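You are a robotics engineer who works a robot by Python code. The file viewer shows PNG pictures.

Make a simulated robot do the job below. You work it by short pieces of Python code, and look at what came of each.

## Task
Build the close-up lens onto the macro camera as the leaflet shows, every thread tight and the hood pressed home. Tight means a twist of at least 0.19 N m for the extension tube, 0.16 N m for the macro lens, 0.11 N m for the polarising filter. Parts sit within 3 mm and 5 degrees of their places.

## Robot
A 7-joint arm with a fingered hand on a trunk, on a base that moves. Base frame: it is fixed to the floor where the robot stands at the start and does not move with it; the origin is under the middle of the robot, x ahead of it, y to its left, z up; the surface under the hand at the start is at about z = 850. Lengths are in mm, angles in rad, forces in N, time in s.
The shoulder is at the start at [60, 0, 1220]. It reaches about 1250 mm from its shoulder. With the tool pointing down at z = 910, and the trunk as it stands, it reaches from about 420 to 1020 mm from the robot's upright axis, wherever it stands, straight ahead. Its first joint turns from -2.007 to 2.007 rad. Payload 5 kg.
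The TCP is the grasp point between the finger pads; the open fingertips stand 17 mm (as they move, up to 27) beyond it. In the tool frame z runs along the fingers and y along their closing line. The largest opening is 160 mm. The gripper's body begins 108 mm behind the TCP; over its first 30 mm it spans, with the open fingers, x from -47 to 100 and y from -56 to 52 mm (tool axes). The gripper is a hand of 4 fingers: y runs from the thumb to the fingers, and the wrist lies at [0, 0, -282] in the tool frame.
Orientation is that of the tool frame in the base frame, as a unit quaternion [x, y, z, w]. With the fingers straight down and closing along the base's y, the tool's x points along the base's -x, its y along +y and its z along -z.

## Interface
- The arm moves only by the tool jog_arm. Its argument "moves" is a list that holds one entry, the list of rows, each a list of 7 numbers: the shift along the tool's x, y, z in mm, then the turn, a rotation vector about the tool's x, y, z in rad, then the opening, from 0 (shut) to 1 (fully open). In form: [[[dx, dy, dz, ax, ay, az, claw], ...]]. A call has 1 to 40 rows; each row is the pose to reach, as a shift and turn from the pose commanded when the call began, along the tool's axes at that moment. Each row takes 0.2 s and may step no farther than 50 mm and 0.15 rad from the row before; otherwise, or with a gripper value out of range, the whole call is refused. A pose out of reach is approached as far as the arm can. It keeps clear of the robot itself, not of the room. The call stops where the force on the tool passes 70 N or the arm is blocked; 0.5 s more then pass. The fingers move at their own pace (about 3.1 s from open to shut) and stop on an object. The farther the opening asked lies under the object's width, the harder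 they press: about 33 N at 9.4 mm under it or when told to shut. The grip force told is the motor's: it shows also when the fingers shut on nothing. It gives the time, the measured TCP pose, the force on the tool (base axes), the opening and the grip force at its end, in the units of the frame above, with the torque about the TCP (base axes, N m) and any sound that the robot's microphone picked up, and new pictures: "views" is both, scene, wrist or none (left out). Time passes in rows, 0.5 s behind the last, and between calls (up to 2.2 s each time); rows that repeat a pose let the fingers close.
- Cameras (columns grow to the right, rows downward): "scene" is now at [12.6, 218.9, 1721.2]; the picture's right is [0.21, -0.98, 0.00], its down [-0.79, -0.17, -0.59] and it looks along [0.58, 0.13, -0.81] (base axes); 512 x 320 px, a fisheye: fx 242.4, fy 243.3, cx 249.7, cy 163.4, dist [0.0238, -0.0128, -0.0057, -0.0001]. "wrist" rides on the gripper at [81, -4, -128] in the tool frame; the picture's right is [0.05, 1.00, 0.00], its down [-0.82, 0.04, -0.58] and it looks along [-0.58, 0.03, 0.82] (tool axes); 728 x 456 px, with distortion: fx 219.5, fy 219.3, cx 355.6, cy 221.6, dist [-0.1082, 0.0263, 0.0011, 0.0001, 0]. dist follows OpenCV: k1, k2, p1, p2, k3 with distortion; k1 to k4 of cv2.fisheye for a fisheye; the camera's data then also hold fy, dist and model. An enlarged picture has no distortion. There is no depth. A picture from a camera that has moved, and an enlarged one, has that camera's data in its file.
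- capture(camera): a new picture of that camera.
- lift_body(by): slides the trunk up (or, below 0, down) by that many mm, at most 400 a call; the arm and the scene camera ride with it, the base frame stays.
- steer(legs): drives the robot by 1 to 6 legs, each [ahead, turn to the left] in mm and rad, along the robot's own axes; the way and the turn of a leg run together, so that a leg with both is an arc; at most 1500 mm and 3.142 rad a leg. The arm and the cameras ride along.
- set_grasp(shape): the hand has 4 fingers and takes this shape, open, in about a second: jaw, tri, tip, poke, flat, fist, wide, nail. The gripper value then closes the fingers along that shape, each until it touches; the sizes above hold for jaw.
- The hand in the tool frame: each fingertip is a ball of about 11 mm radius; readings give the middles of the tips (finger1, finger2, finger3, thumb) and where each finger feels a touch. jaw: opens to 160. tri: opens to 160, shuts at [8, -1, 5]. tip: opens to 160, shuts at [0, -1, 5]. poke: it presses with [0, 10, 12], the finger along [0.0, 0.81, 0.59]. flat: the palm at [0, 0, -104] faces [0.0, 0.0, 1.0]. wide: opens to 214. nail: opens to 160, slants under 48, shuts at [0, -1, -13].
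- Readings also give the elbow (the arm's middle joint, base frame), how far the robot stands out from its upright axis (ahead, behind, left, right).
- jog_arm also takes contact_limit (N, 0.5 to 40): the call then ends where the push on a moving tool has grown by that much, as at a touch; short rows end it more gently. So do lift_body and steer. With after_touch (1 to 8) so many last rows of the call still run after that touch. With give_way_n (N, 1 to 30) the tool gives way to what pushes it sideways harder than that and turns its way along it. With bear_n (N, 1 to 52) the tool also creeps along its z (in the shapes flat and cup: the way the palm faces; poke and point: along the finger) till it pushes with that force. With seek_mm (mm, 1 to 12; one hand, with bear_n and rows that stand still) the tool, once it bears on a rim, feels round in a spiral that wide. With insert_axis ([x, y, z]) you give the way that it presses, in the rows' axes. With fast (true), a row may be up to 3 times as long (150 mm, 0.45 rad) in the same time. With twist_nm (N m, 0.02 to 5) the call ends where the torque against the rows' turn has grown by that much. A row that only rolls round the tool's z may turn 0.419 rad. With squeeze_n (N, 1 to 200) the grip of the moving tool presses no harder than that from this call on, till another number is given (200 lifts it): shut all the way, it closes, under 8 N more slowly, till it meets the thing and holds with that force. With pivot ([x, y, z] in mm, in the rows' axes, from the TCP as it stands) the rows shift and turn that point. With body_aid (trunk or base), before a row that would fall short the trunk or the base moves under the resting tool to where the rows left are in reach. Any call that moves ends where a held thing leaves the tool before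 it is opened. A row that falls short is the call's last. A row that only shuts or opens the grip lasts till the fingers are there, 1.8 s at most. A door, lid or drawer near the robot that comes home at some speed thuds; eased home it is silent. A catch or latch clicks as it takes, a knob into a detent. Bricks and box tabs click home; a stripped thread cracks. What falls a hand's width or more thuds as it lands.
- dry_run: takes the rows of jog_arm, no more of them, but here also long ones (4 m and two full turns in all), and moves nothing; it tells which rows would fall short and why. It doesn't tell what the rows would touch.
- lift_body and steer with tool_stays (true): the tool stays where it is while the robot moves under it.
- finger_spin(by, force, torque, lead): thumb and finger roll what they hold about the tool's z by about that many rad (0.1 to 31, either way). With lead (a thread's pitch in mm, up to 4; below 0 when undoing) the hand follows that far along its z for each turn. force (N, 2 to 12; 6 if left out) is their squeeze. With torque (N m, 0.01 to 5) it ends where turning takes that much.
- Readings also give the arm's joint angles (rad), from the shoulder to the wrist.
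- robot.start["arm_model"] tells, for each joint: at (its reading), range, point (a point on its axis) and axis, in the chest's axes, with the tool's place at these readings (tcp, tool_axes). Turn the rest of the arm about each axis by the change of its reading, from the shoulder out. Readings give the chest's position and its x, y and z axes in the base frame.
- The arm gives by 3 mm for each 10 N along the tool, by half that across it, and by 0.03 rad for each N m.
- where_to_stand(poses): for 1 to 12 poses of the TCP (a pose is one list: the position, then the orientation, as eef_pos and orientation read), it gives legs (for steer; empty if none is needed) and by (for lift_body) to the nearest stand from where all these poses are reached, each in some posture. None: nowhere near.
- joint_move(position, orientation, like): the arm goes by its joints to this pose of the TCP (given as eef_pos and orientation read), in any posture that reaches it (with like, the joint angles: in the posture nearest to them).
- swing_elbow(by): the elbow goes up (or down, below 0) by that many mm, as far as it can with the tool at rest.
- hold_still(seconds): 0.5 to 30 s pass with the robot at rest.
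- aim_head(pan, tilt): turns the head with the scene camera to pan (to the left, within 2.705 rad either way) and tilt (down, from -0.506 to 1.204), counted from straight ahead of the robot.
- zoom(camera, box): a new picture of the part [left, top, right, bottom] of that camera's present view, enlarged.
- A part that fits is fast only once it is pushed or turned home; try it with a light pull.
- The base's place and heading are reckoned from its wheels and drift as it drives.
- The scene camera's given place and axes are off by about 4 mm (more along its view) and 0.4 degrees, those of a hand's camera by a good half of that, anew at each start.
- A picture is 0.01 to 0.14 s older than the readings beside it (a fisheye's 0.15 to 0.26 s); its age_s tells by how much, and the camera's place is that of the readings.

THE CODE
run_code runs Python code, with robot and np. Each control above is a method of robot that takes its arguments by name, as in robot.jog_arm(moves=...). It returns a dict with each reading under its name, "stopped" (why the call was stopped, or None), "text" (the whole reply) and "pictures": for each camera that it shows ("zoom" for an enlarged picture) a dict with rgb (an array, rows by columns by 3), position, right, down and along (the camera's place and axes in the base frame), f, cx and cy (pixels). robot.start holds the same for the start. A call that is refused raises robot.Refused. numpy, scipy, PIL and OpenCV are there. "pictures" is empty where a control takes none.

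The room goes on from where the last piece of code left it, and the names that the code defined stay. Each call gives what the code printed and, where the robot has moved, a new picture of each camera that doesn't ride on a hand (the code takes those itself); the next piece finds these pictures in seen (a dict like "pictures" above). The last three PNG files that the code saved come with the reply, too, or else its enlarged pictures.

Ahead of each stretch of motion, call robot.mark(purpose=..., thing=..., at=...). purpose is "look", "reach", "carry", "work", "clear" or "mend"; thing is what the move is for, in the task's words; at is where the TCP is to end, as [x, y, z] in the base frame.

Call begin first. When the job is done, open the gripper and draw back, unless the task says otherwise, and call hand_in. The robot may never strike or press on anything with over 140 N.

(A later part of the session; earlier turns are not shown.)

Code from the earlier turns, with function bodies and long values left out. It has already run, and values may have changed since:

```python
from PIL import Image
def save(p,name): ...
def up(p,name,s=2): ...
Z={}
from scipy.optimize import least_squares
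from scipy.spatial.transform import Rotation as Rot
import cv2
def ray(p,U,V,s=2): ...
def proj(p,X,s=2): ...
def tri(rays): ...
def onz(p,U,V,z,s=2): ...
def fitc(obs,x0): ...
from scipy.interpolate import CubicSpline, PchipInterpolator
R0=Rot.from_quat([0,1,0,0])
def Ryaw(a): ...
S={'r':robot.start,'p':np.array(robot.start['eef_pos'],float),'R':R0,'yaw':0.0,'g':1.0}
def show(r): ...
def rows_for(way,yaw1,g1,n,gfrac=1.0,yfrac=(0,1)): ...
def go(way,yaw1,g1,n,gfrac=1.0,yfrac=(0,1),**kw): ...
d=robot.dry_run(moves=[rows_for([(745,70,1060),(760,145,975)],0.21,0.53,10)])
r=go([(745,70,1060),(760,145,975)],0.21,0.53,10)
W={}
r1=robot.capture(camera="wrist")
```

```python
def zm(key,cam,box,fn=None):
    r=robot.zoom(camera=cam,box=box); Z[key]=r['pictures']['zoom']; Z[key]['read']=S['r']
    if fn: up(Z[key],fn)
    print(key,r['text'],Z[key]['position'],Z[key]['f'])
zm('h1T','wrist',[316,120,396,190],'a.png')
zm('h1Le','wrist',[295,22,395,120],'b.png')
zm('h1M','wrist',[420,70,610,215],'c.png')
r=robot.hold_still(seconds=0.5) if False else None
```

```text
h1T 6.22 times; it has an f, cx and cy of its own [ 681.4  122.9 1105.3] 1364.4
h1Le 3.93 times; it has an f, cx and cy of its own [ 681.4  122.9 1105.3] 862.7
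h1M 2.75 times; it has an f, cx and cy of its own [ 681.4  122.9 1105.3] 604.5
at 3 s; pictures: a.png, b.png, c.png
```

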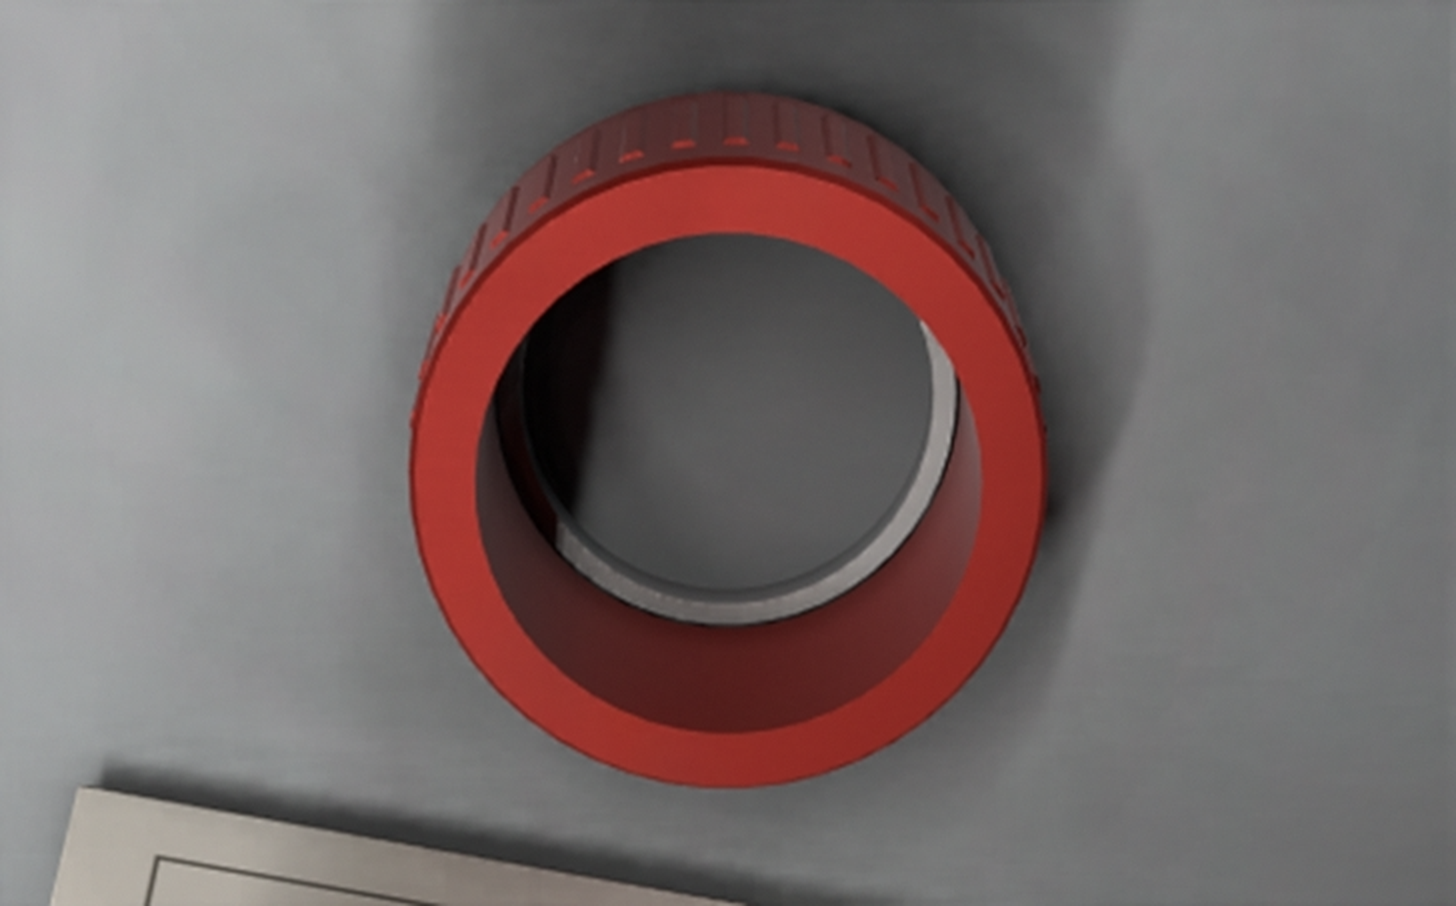

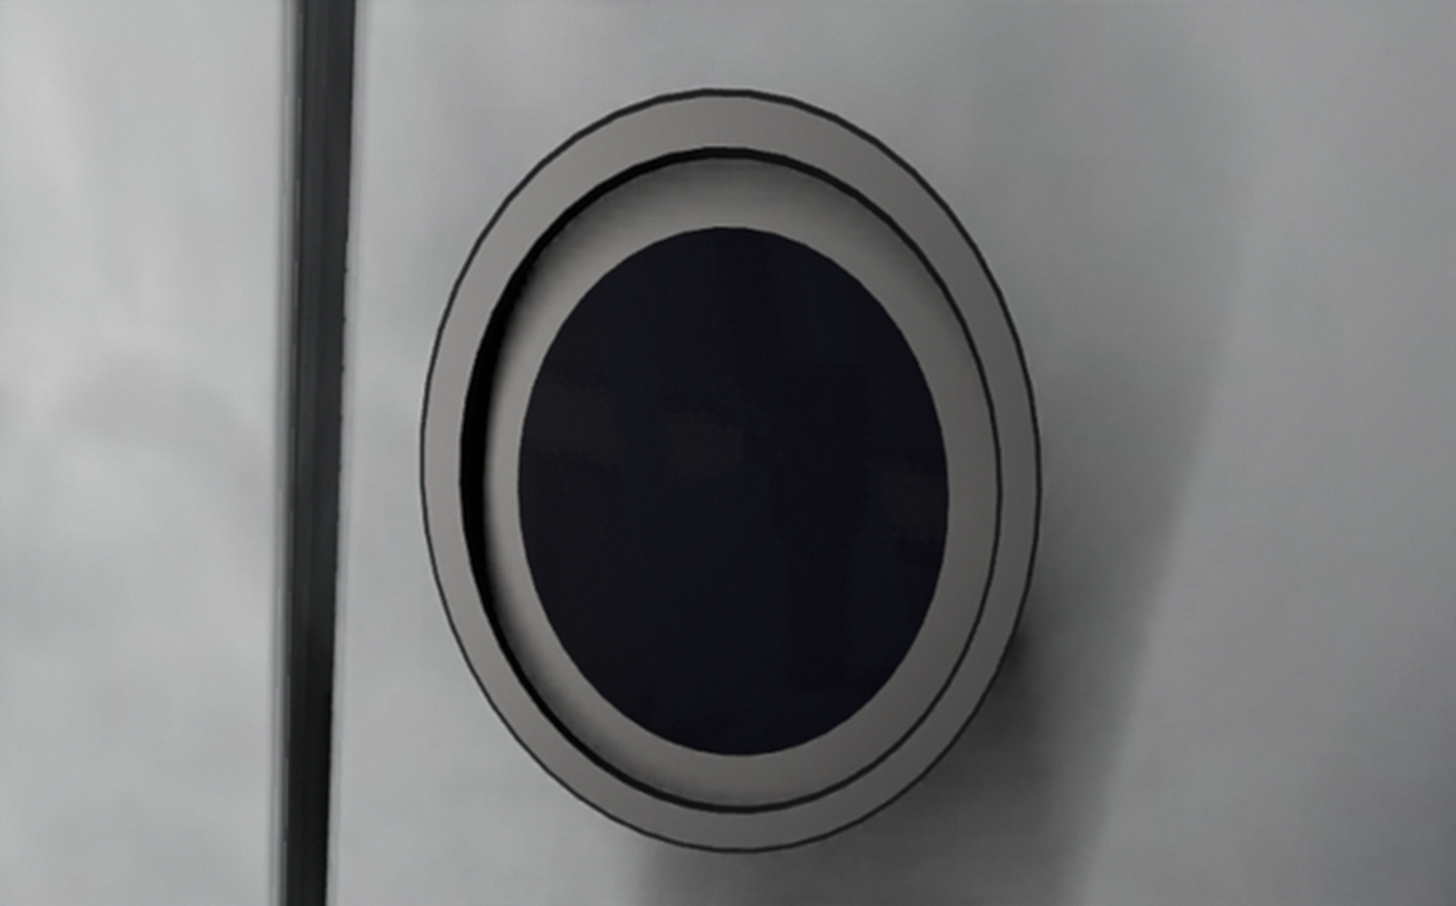

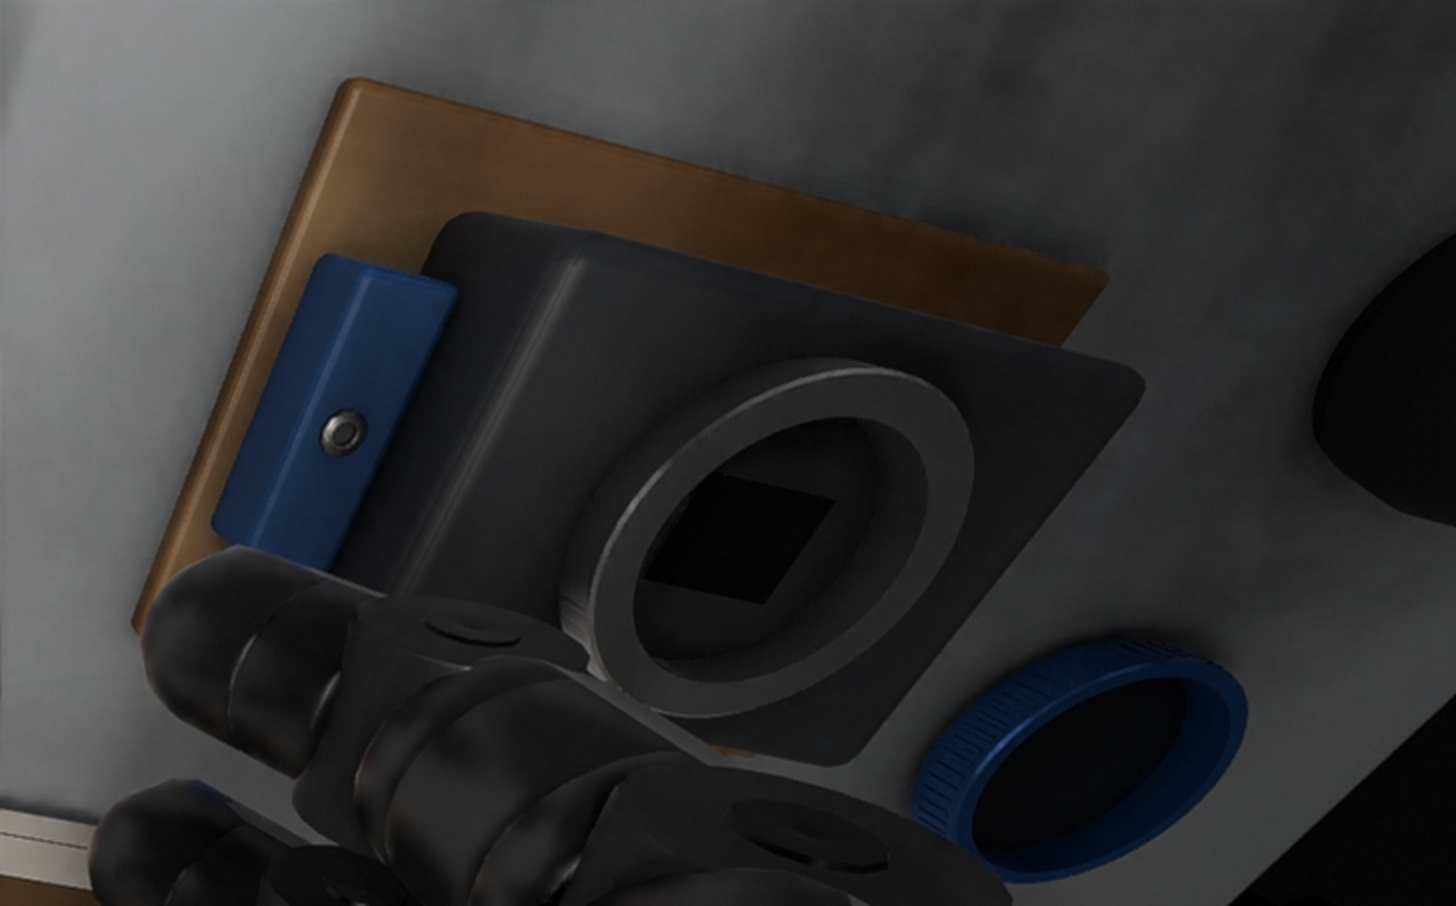

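```python
from scipy.ndimage import map_coordinates, gaussian_filter
for k in ('wR','wM','wL','sR','sM','sL'): Z[k]['read']=robot.start
def circ(x,n=90):
    a=np.linspace(0,2*np.pi,n,endpoint=False)
    return np.c_[x[0]+x[3]*np.cos(a),x[1]+x[3]*np.sin(a),np.full(n,x[2])]
def fit1(k,pts,z):
    P=np.array([onz(Z[k],U,V,z) for U,V in pts])[:,:2]
    A=np.c_[2*P,np.ones(len(P))]; c=np.linalg.lstsq(A,(P**2).sum(1),rcond=None)[0]
    return np.array([c[0],c[1],z,np.sqrt(c[2]+c[0]**2+c[1]**2)])
def edges(k,pts,z,w=5,keep=None,sign=0):
    img=np.asarray(Z[k]['rgb'],float); img=np.sqrt(img+4); img=np.stack([gaussian_filter(img[...,c],0.7) for c in range(3)],-1)
    x=fit1(k,pts,z)
    for it,ww in enumerate((w,max(3,w*0.6))):
        C=proj(Z[k],circ(x,120)); T=np.roll(C,-1,0)-np.roll(C,1,0); N=np.c_[T[:,1],-T[:,0]]; N/=np.linalg.norm(N,axis=1)[:,None]
        if ((C-C.mean(0))*N).sum()<0: N=-N
        t=np.arange(-ww,ww+.01,0.25); out=[];st=[]
        for c,n in zip(C,N):
            if keep is not None and not keep(*c): continue
            q=(c[None]+t[:,None]*n+.5)/2-.5
            if q.min()<1 or q[:,0].max()>img.shape[1]-2 or q[:,1].max()>img.shape[0]-2: continue
            v=np.stack([map_coordinates(img[...,ch],[q[:,1],q[:,0]],order=3,prefilter=False) for ch in range(3)],-1)
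            gr=np.gradient(v,axis=0); g=np.linalg.norm(gr,axis=1) if sign==0 else sign*gr.sum(1)
            i=g.argmax()
            if 0<i<len(t)-1: out.append(c+t[i]*n); st.append(g[i])
        out=np.array(out); st=np.array(st); out=out[st>0.3*np.median(st)]
        for _ in range(3):
            x=fit1(k,out,z); P=np.array([onz(Z[k],*o,z) for o in out]); e=np.hypot(*(P[:,:2]-x[:2]).T)-x[3]
            out=out[np.abs(e)<max(2.5*np.median(np.abs(e))*1.48,0.05)]
    x=fit1(k,out,z)
    print(k,len(out),x,round(float(np.std(e)),2))
    return out
OB=[]  # (name, view, pts)
def add(name,k,pts,z,**kw):
    print(name,end=' '); e=edges(k,pts,z,**kw); OB.append((name,k,e)); return e
add('tube_in','h1T',[(476,480),(728,232),(982,480),(728,733)],877)
add('tube_in','sR',[(383,455),(452,403),(529,464),(455,516)],877)
add('tube_in','wR',[(517,725),(645,608),(560,650)],877,keep=lambda u,v:(u<655 and v<745 and (u-517)*0.95+(v-608)<125))
add('glass','h1Le',[(518,490),(728,227),(949,495),(742,755)],910)
add('glass','wR',[(594,410),(672,488),(829,325),(755,250)],910)
add('glass','sR',[(483,597),(555,543),(630,602),(557,657)],910)
add('lens_out','h1Le',[(420,460),(725,88),(1042,480),(738,854)],914)
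add('lens_out','wR',[(680,538),(896,310),(790,201),(820,465)],914,keep=lambda u,v:u>650 and not(u<800 and v<300))
add('mount_in','h1M',[(634,600),(680,660),(928,490),(845,417),(730,460)],908)
add('mount_in','wM',[(686,580),(735,626),(935,455),(875,414)],908)
add('mount_in','sM',[(444,478),(521,418),(598,482),(520,536)],908)
add('filt_in','h1M',[(972,825),(1025,870),(1232,720),(1175,678)],862)
add('filt_in','wL',[(445,712),(490,748),(659,608),(610,580)],862)
add('filt_in','wM',[(997,675),(1040,713),(1248,548),(1195,516)],862)
add('filt_in','sL',[(473,395),(553,333),(636,396),(553,455)],862)
def overlay(k,fn,circs=(),cam=None):
    im=np.asarray(Image.fromarray(np.asarray(Z[k]['rgb']).astype(np.uint8)).resize((Z[k]['rgb'].shape[1]*2,Z[k]['rgb'].shape[0]*2),Image.LANCZOS)).astype(float)
    im=(255*(im/255)**0.6).astype(np.uint8).copy()
    for n,kk,e in OB:
        if kk==k:
            for u,v in e: cv2.circle(im,(int(round(u)),int(round(v))),1,(0,255,0),-1)
    for c in circs:
        for u,v in proj(cam or Z[k],circ(c,120)): cv2.circle(im,(int(round(u)),int(round(v))),1,(255,255,0),-1)
    Image.fromarray(im).save(fn)
overlay('h1M','a.png');overlay('wR','b.png');overlay('sR','c.png')
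```

```text
tube_in h1T 115 [756.67 142.83 877.    21.43] 0.04
tube_in sR 108 [762.21 147.58 877.    21.38] 0.13
tube_in wR 36 [756.39 142.51 877.    21.04] 0.05
glass h1Le 120 [683.78 114.77 910.    19.84] 0.02
glass wR 120 [684.3  113.86 910.    19.66] 0.03
glass sR 111 [688.1  119.07 910.    19.99] 0.12
lens_out h1Le 116 [683.82 114.75 914.    28.01] 0.02
lens_out wR 50 [684.44 114.42 914.    27.69] 0.02
mount_in h1M 111 [699.34 298.21 908.    21.48] 0.04
mount_in wM 118 [700.22 297.11 908.    21.21] 0.08
mount_in sM 112 [706.62 301.18 908.    21.34] 0.1
filt_in h1M 118 [726.89 444.51 862.    24.31] 0.06
filt_in wL 104 [727.44 442.34 862.    24.1 ] 0.07
filt_in wM 119 [727.53 442.52 862.    24.11] 0.07
filt_in sL 119 [734.2  449.13 862.    24.36] 0.1
at 3 s; pictures: a.png, b.png, c.png
```

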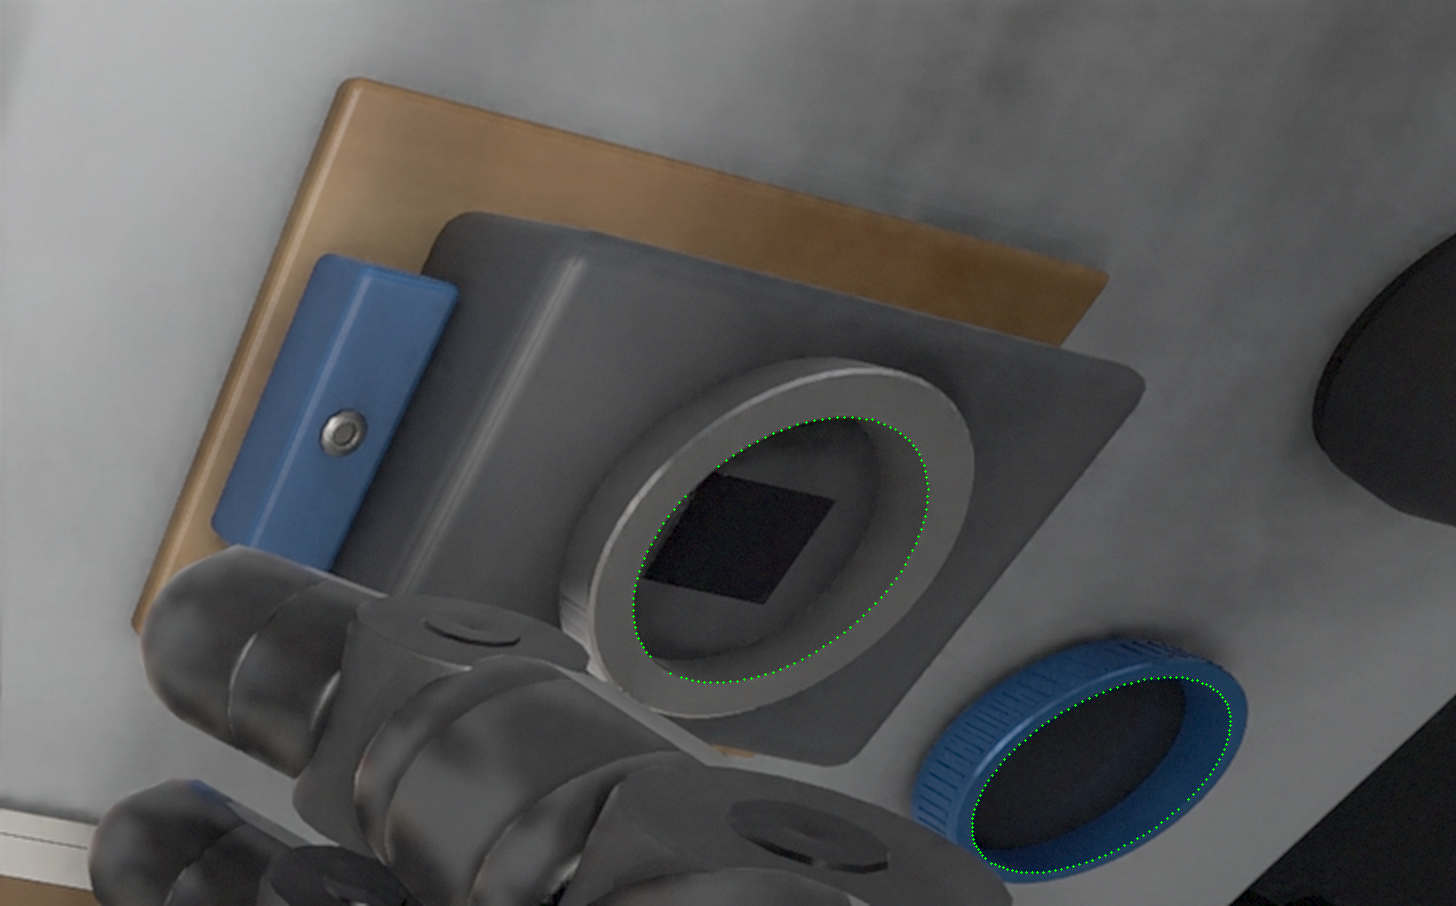

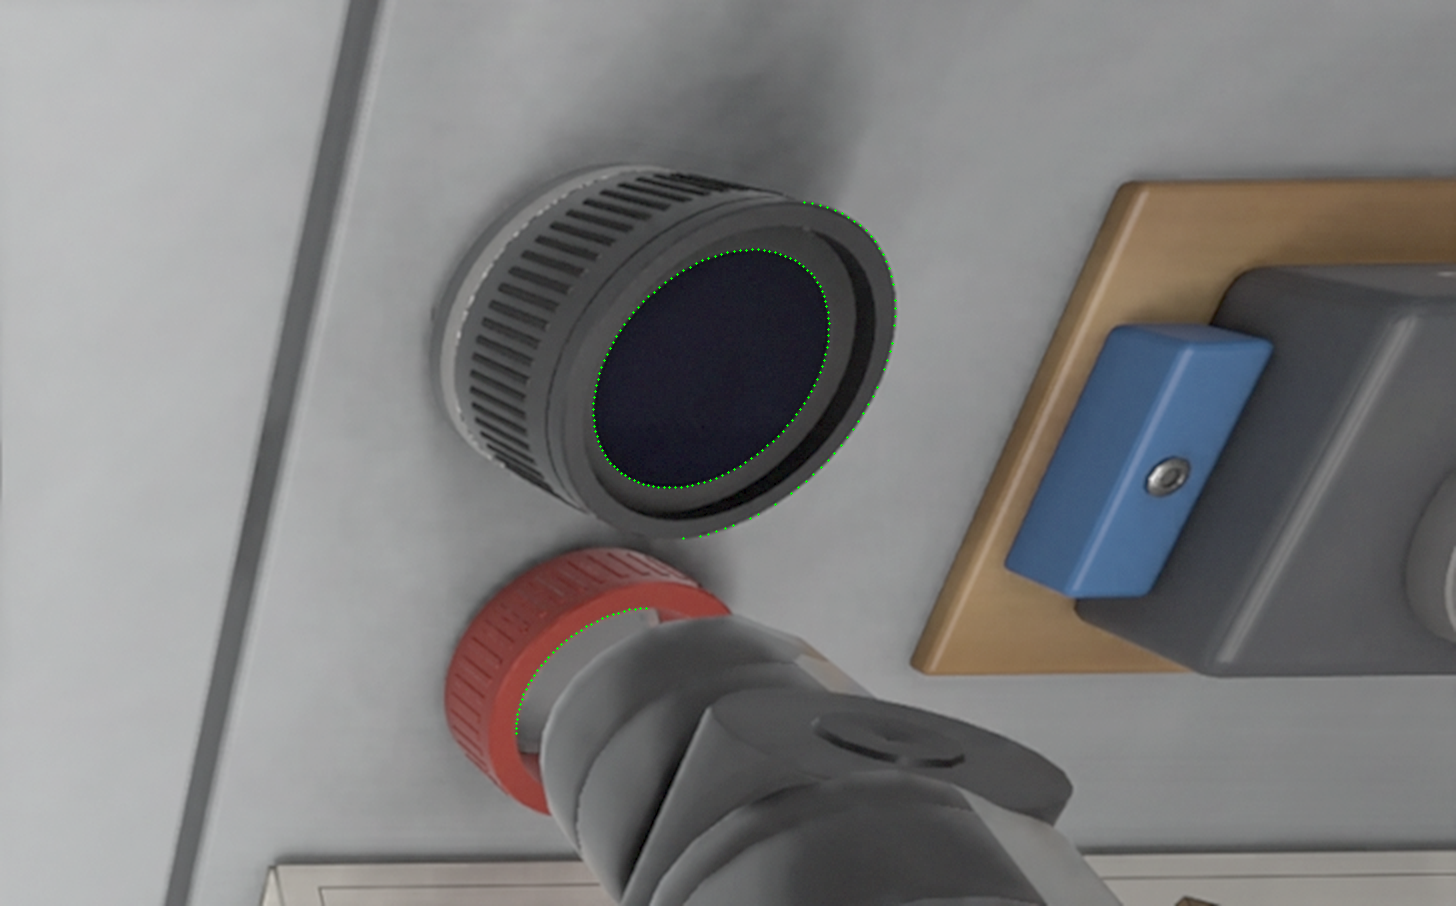

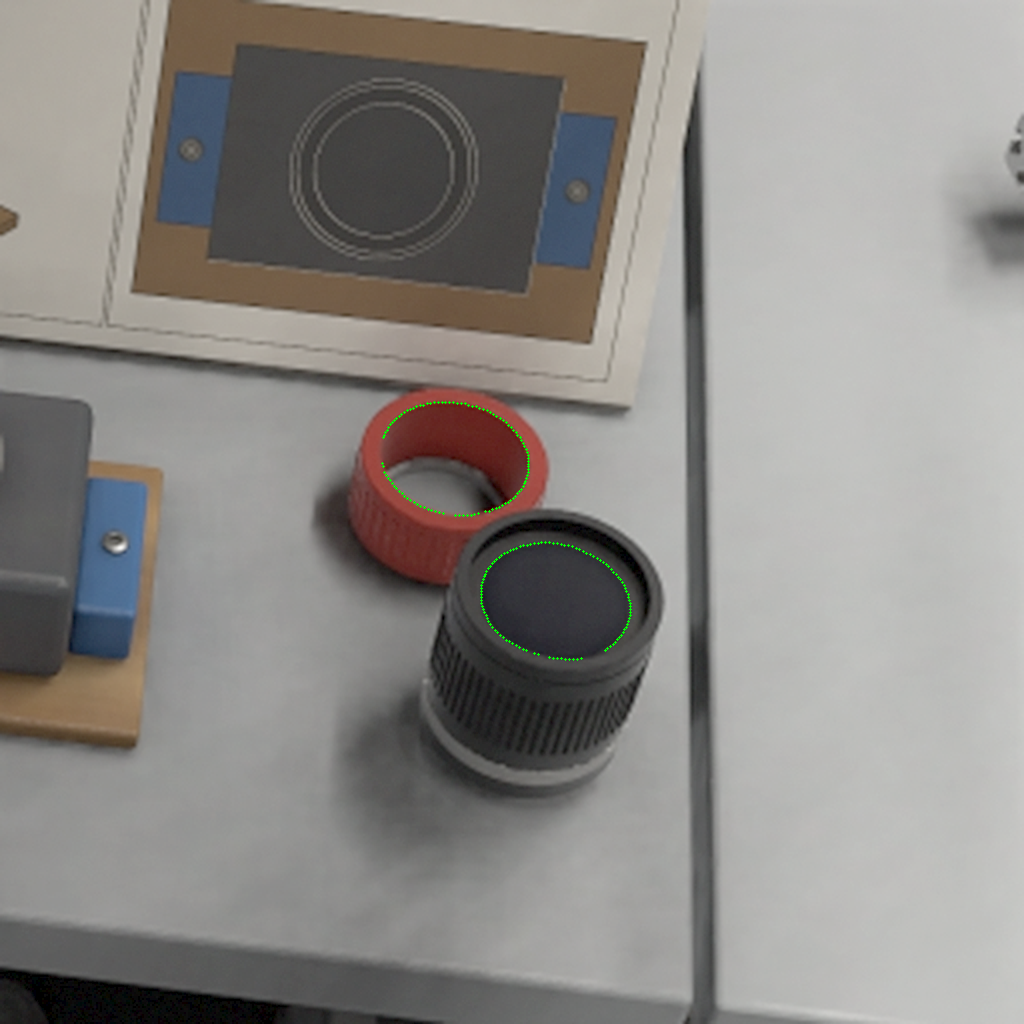

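```python
def camM(p): return np.c_[p['right'],p['down'],p['along']]
def corr(p,dc,dp=None):
    M=camM(p); u,_,vt=np.linalg.svd(M); M=u@vt
    pos=p['position']+M@dc[:3]; M=M@Rot.from_rotvec(dc[3:6]*1e-3).as_matrix()
    if dp is not None:
        t=np.array(p['read']['eef_pos'],float); Rr=Rot.from_rotvec(dp[3:6]*1e-3).as_matrix()
        pos=t+dp[:3]+Rr@(pos-t); M=Rr@M
    q=dict(p); q.update(position=pos,right=M[:,0],down=M[:,1],along=M[:,2]); return q
def isw(k): return np.linalg.norm(Z[k]['position']-np.array(Z[k]['read']['eef_pos']))<300
def onzv(p,E,z):
    u=(E[:,0]+.5)/2-.5; v=(E[:,1]+.5)/2-.5
    d=p['along'][None]+np.outer((u-p['cx'])/p['f'],p['right'])+np.outer((v-p['cy'])/p['f'],p['down'])
    return p['position']+d*((z-p['position'][2])/d[:,2])[:,None]
C0={'tube_in':[757,143,877,21.4],'glass':[684,115,910,20],'lens_out':[684,115,914,28],'mount_in':[699,298,908,21.4],'filt_in':[727,444,862,24.3]}
EXTRA=[]
BA={}
def bundle(verbose=True):
    names=sorted({n for n,_,_ in OB}); stops=sorted({Z[k]['read']['t'] for _,k,_ in OB if isw(k)})
    x0=np.r_[np.zeros(12+6*len(stops)),np.concatenate([C0[n] for n in names])]
    def unpack(x):
        return x[:6],x[6:12],{t:x[12+6*i:18+6*i] for i,t in enumerate(stops)},{n:x[12+6*len(stops)+4*i:][:4] for i,n in enumerate(names)}
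    def f(x):
        w,s,dp,C=unpack(x); e=[w[:3]/2.0,w[3:]/3.5,s[:3]/4,s[3:]/6]
        for t in dp: e+= [dp[t][:3]/0.35,dp[t][3:]/1.5]
        for n,k,E in OB:
            p=corr(Z[k],w,dp[Z[k]['read']['t']]) if isw(k) else corr(Z[k],s)
            P=onzv(p,E,C[n][2]); e.append((np.hypot(*(P[:,:2]-C[n][:2]).T)-C[n][3])/(0.25 if isw(k) else 0.7))
        for g in EXTRA: e.append(np.atleast_1d(g(C,w,dp)))
        return np.concatenate(e)
    r=least_squares(f,x0); w,s,dp,C=unpack(r.x)
    sd=np.sqrt(np.diag(np.linalg.inv(r.jac.T@r.jac))); sw,ss,sdp,sC=unpack(sd)
    BA.update(w=w,s=s,dp=dp,C=C)
    print('wrist',w,sw);print('scene',s,ss)
    if verbose:
        for t in dp: print(t,dp[t])
    for n in C: print(n,C[n],sC[n])
    print('rms',np.sqrt(np.mean(r.fun**2)))
def cam(k): return corr(Z[k],BA['w'],BA['dp'].get(Z[k]['read']['t'])) if isw(k) else corr(Z[k],BA['s'])
EXTRA.append(lambda C,w,dp:(C['glass'][:2]-C['lens_out'][:2])/0.1)
bundle()
for n,obs in [('screwR',[('sM',734,570),('wM',395,489),('h1M',343,433)]),('leafR',[('sR',630,404),('wR',275,866),('h1T',79,788)]),('tableNL',[('sL',166,790),('wL',1308,22)])]:
    print(n,tri([ray(cam(k),u,v) for k,u,v in obs]))
```

```text
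wrist [-0.28 -0.31 -1.73 -1.12  4.87 -0.09] [1.76 1.75 1.88 1.3  1.67 1.96]
scene [ 1.26  0.2   5.99 -3.28  4.01 -1.59] [2.16 2.01 2.24 1.39 2.   1.86]
0.0 [-0.1   0.05  0.27 -0.17 -0.76  0.59]
2.5 [ 0.08 -0.05 -0.23  0.79  0.73 -0.05]
filt_in [724.15 439.98 868.42  24.  ] [2.02 2.02 2.1  0.06]
glass [682.72 115.03 912.3   19.7 ] [1.85 1.78 1.99 0.05]
lens_out [682.73 115.04 917.12  27.69] [1.85 1.78 1.99 0.07]
mount_in [697.38 294.77 914.07  21.06] [1.9  1.85 2.02 0.05]
tube_in [754.5  143.15 881.07  21.16] [1.96 1.87 2.03 0.05]
rms 0.2258010069901541
screwR (array([701.34, 233.33, 883.34]), [0.21, 0.12, 0.1])
leafR (array([807.25,  91.34, 857.24]), [0.53, 0.24, 0.3])
tableNL (array([575.  , 513.2 , 850.72]), [0.07, 0.07])
at 3 s; pictures: none, as the robot has not moved
```

```python
zm('h1F','wrist',[230,140,490,280])
p=cam('h1F'); rd=S['r']; Rm=Rot.from_quat(rd['orientation'])
im=np.asarray(Image.fromarray(np.asarray(Z['h1F']['rgb']).astype(np.uint8)).resize((Z['h1F']['rgb'].shape[1]*2,Z['h1F']['rgb'].shape[0]*2),Image.LANCZOS)).astype(float)
im=(255*(im/255)**0.6).astype(np.uint8).copy()
def ball(p,c,R=11):
    d=c-p['position'];L=np.linalg.norm(d);d/=L;a=np.cross(d,[0,1,0]);a/=np.linalg.norm(a);b=np.cross(d,a)
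    t=np.linspace(0,2*np.pi,60); rr=R*np.sqrt(1-(R/L)**2)
    return proj(p,c-d*R*R/L+rr*(np.outer(np.cos(t),a)+np.outer(np.sin(t),b)))
for ft in rd['fingertips']:
    for u,v in ball(p,np.array(rd['eef_pos'])+Rm.apply(ft)): cv2.circle(im,(int(round(u)),int(round(v))),1,(0,255,0),-1)
Image.fromarray(im).save('a.png')
```

```text
h1F 2.65 times; it has an f, cx and cy of its own [ 681.4  122.9 1105.3] 582.5
at 3 s; pictures: a.png
```

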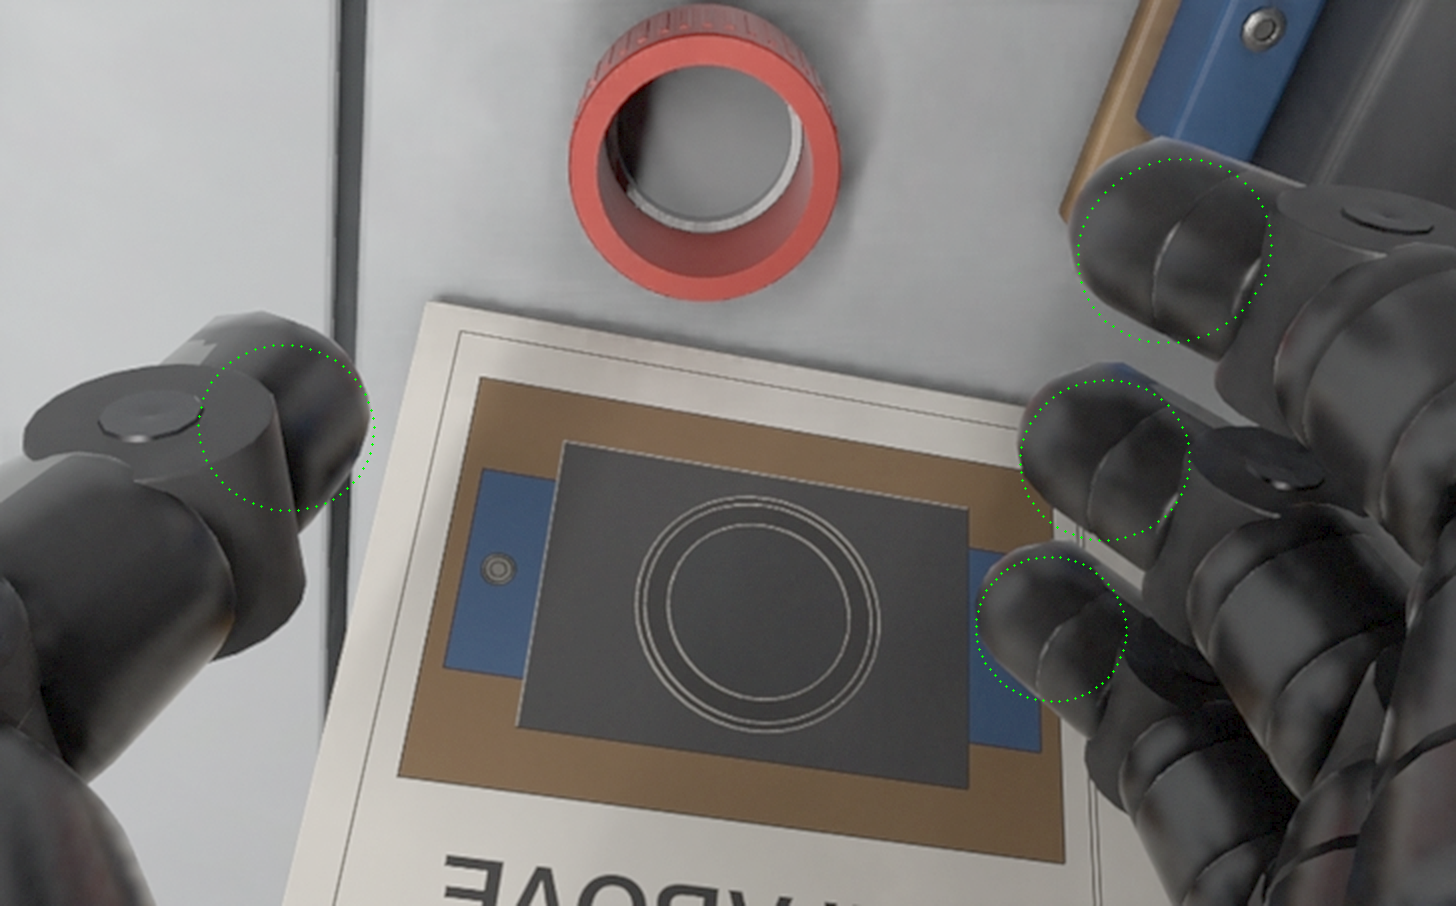

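```python
robot.mark(purpose="reach",thing="extension tube",at=[755.5,143.3,877])
r=go([(756,143.5,925),(755.5,143.3,877)],0.21,0.47,7); show(r)
def grip(g,n=1,**kw):
    r=robot.jog_arm(moves=[[[0,0,0,0,0,0,g]]*n],**kw); S['r']=r; S['g']=g; return r
if r['stopped'] is None and np.linalg.norm(r['ft_force'])<4:
    r=grip(0.0,2,squeeze_n=15); show(r)
zm('g1','wrist',[250,120,470,290],'a.png')
zm('g1s','scene',[275,120,325,170],'b.png')
```

```text
t: 4.5
eef_pos: [753.6, 142.8, 877.3]
orientation: [-0.103, 0.995, 0.0, 0.001]
ft_force: [-0.3, -0.2, -0.5]
moment: [-0.03, 0.04, 0.01]
width: 74.8
gripper_force: 0.1
shape: jaw
fingertips: [[30.0, 48.7, 6.4], [0.2, 48.2, 5.7], [-29.7, 47.9, 6.2], [0.7, -50.5, 3.6]]
touch: [[27.8, 40.3, 7.7], -, -, -]
joint angles: [0.023, 0.892, 0.318, 1.663, -0.414, 0.651, -1.262]
joints allow a turn about the tool's z of: [5.411, -2.269]
t: 7.0
eef_pos: [753.9, 142.6, 877.2]
orientation: [-0.103, 0.995, -0.001, 0.001]
ft_force: [0.1, 0.0, 0.0]
mean force: [0.13, 0.32, 0.01]
moment: [0.03, 0.01, -0.01]
width: 39.2
gripper_force: 0.0
shape: jaw
fingertips: [[30.0, 48.7, 6.4], [-0.8, 32.0, 6.8], [-29.9, 14.3, 5.6], [0.9, -30.7, 4.0]]
touch: [-, [6.2, 23.9, 7.6], -, -]
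joint angles: [0.021, 0.892, 0.316, 1.665, -0.414, 0.651, -1.262]
joints allow a turn about the tool's z of: [5.411, -2.269]
g1 2.54 times; it has an f, cx and cy of its own [ 675.5  121.6 1005.5] 557.8
g1s 7.88 times; it has an f, cx and cy of its own [  12.7  219.1 1721.2] 1910.0
at 7 s; pictures: scene, a.png, b.png
```

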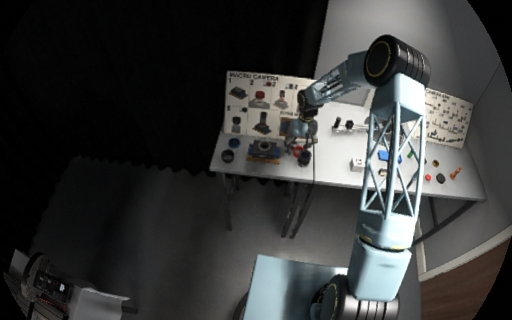

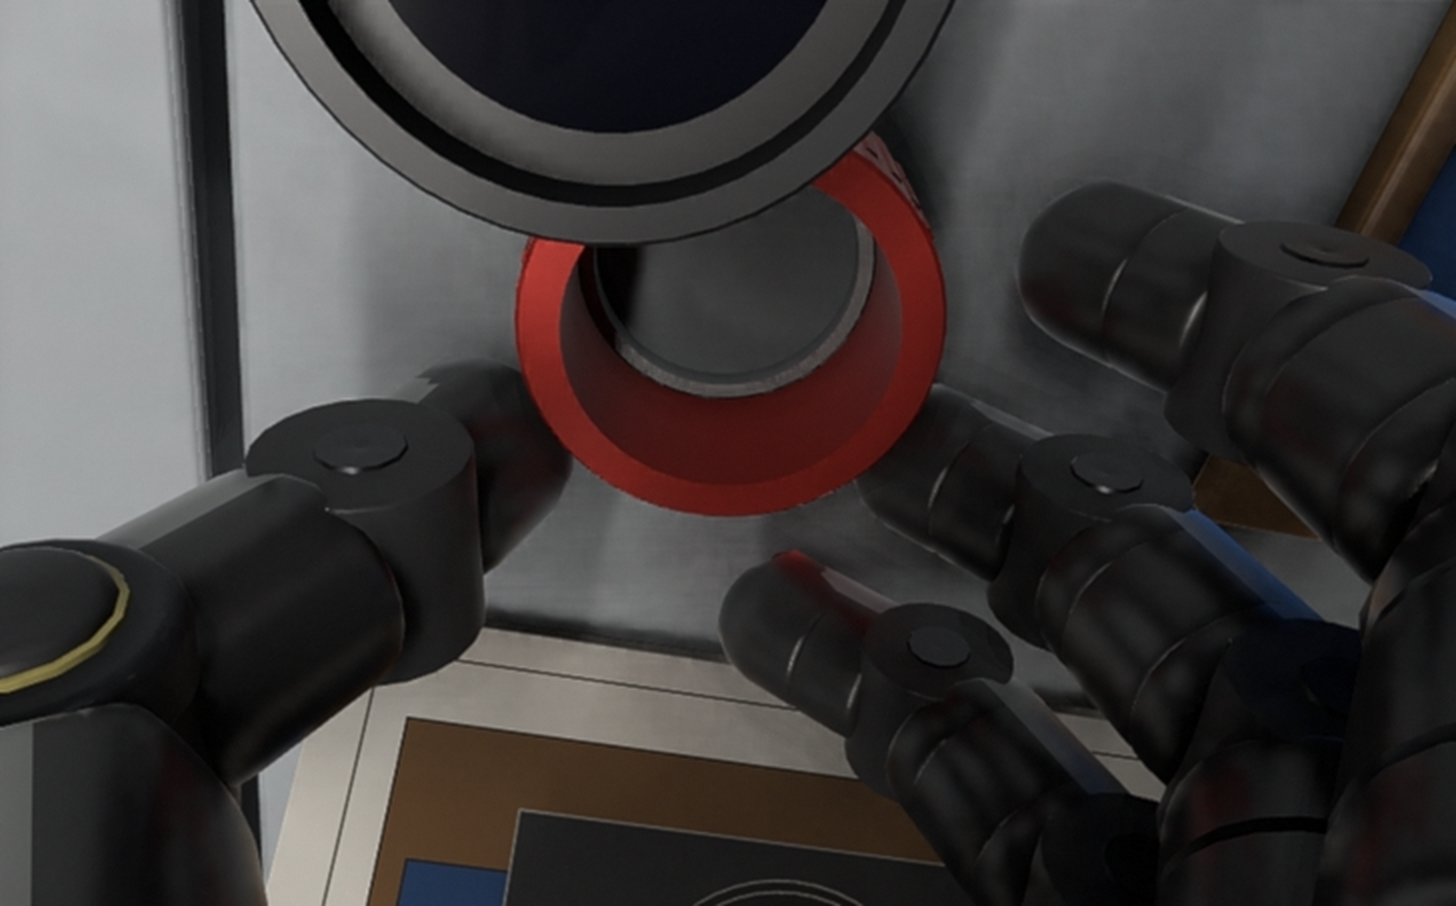

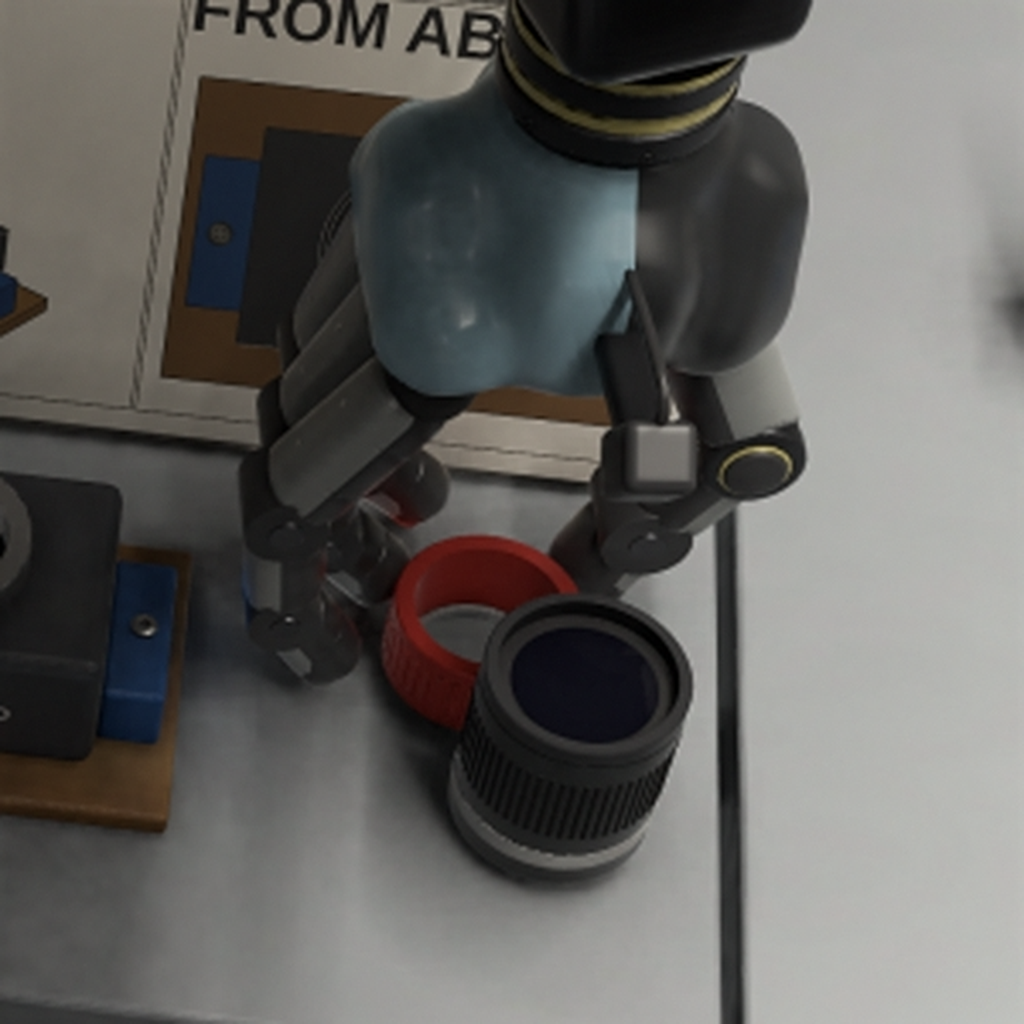

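```python
print(S['r']['text'])
zm('g1Le','wrist',[270,0,430,180],'a.png')
print(fit1('g1',[(560,320),(902,310),(730,484),(850,210),(600,430)],881))
Z['g1c']=cam('g1'); Z['g1sc']=cam('g1s')
print('tube wrist',fit1('g1c',[(560,320),(902,310),(730,484),(850,210),(600,430)],881.07))
print('tube scene',fit1('g1sc',[(416,597),(485,550),(558,600),(450,648)],881.07))
print('glass scene',fit1('g1sc',[(511,680),(585,629),(661,690),(590,743)],912.3))
r=robot.capture(camera='wrist'); up(r['pictures']['wrist'],'b.png')
```

```text
t: 7.0
eef_pos: [753.9, 142.6, 877.2]
orientation: [-0.103, 0.995, -0.001, 0.001]
ft_force: [0.1, 0.0, 0.0]
mean force: [0.13, 0.32, 0.01]
moment: [0.03, 0.01, -0.01]
width: 39.2
gripper_force: 0.0
shape: jaw
fingertips: [[30.0, 48.7, 6.4], [-0.8, 32.0, 6.8], [-29.9, 14.3, 5.6], [0.9, -30.7, 4.0]]
touch: [-, [6.2, 23.9, 7.6], -, -]
joint angles: [0.021, 0.892, 0.316, 1.665, -0.414, 0.651, -1.262]
elbow: [473.0, 9.3, 1501.5]
joints allow a turn about the tool's z of: [5.411, -2.269]
trunk travel left (down, up): [-575.0, 415.0]
robot x, y, heading: [-0.0, 0.9, -0.002]
stands out: [822.0, 310.0, 350.0, 350.0]
chest position: [0.2, 0.7, 1220.3]
chest axes: [[1.0, 0.0, -0.0001], [0.0, 1.0, -0.0001], [0.0001, 0.0001, 1.0]]
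head pan, tilt: [0.213, 0.937]
g1Le 2.20 times; it has an f, cx and cy of its own [ 675.5  121.6 1005.5] 482.4
[730.7  139.58 881.    20.67]
tube wrist [730.07 139.86 881.07  20.87]
tube scene [731.58 139.71 881.07  20.12]
glass scene [682.51 114.47 912.3   19.68]
at 7 s; pictures: a.png, b.png
```

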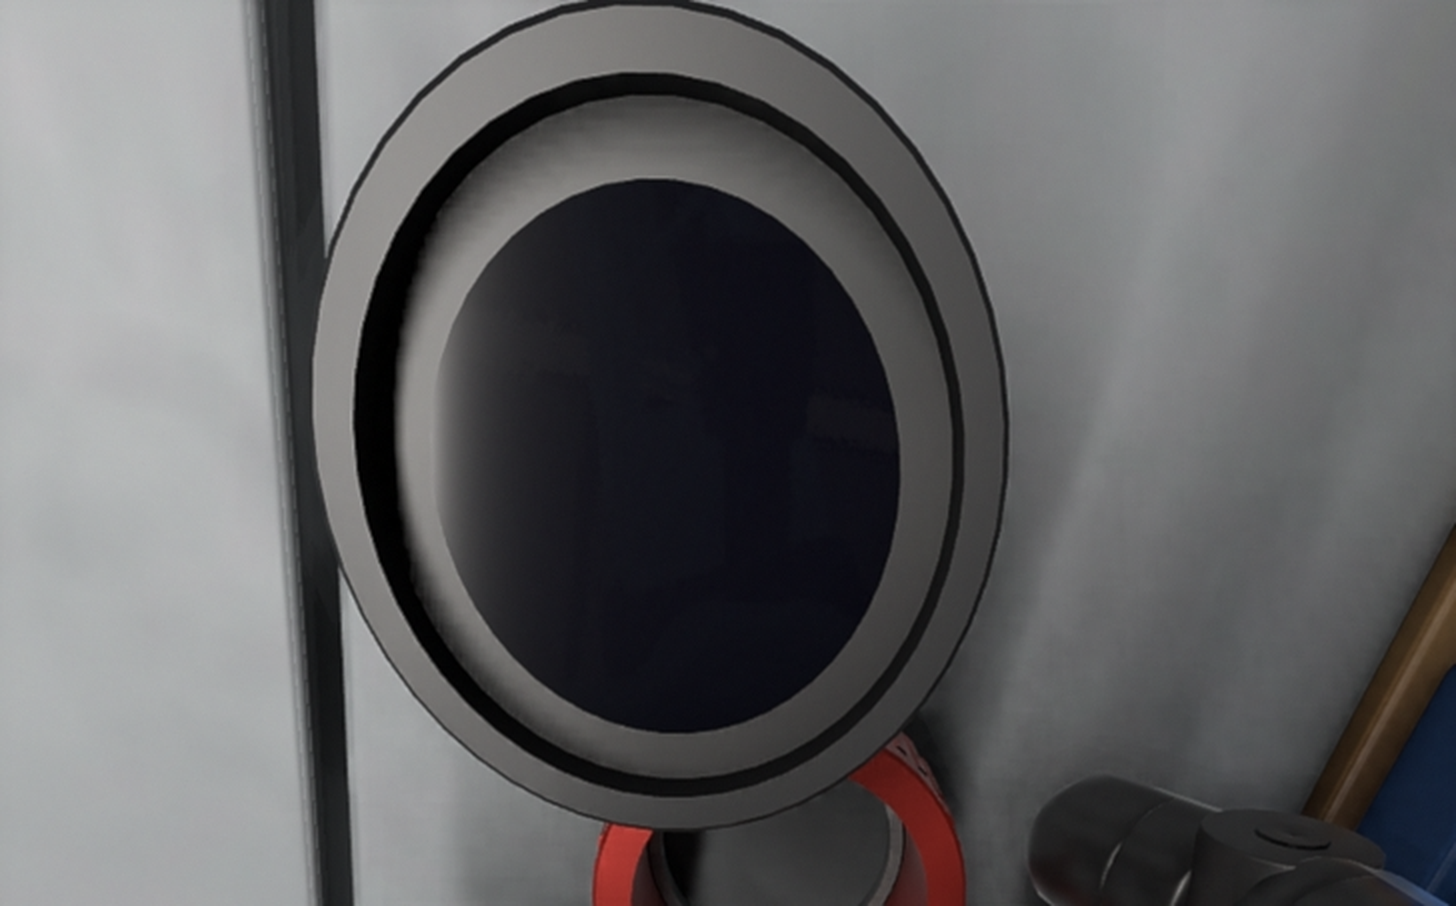

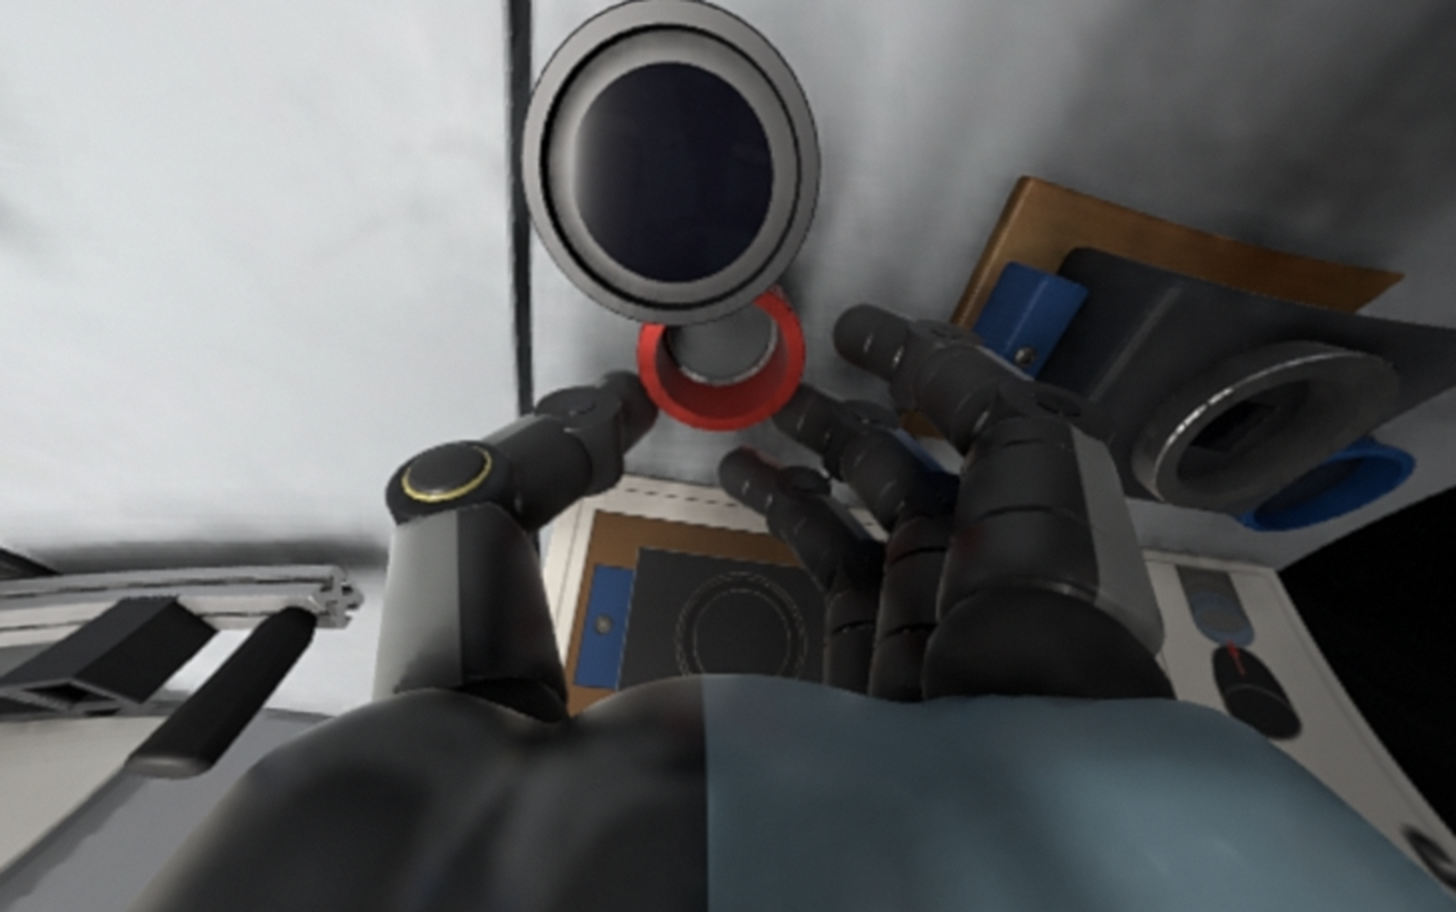

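```python
robot.mark(purpose="mend",thing="extension tube",at=[731.5,140,877])
S['g']=0.47
rows=[[0,0,0,0,0,0,0.47]]+rows_for([(732.3,140.4,877)],0.05,0.47,4)
r=robot.jog_arm(moves=[rows],views="none"); S.update(r=r,p=np.array([732.3,140.4,877.]),yaw=0.05,R=Ryaw(0.05)); show(r)
zm('g2','wrist',[250,120,470,290],'a.png')
```

```text
t: 9.3
eef_pos: [732.5, 138.6, 878.4]
orientation: [-0.026, 1.0, -0.001, 0.002]
ft_force: [0.5, 0.8, 0.3]
moment: [0.02, -0.01, -0.01]
width: 74.8
gripper_force: 0.1
shape: jaw
fingertips: [[29.8, 48.1, 6.9], [0.2, 47.9, 5.6], [-30.4, 47.7, 7.2], [-0.3, -50.0, 3.7]]
joint angles: [-0.003, 0.855, 0.274, 1.733, -0.372, 0.602, -1.124]
joints allow a turn about the tool's z of: [5.236, -2.443]
g2 2.54 times; it has an f, cx and cy of its own [ 651.1  130.  1007. ] 557.8
at 9 s; pictures: scene, a.png
```

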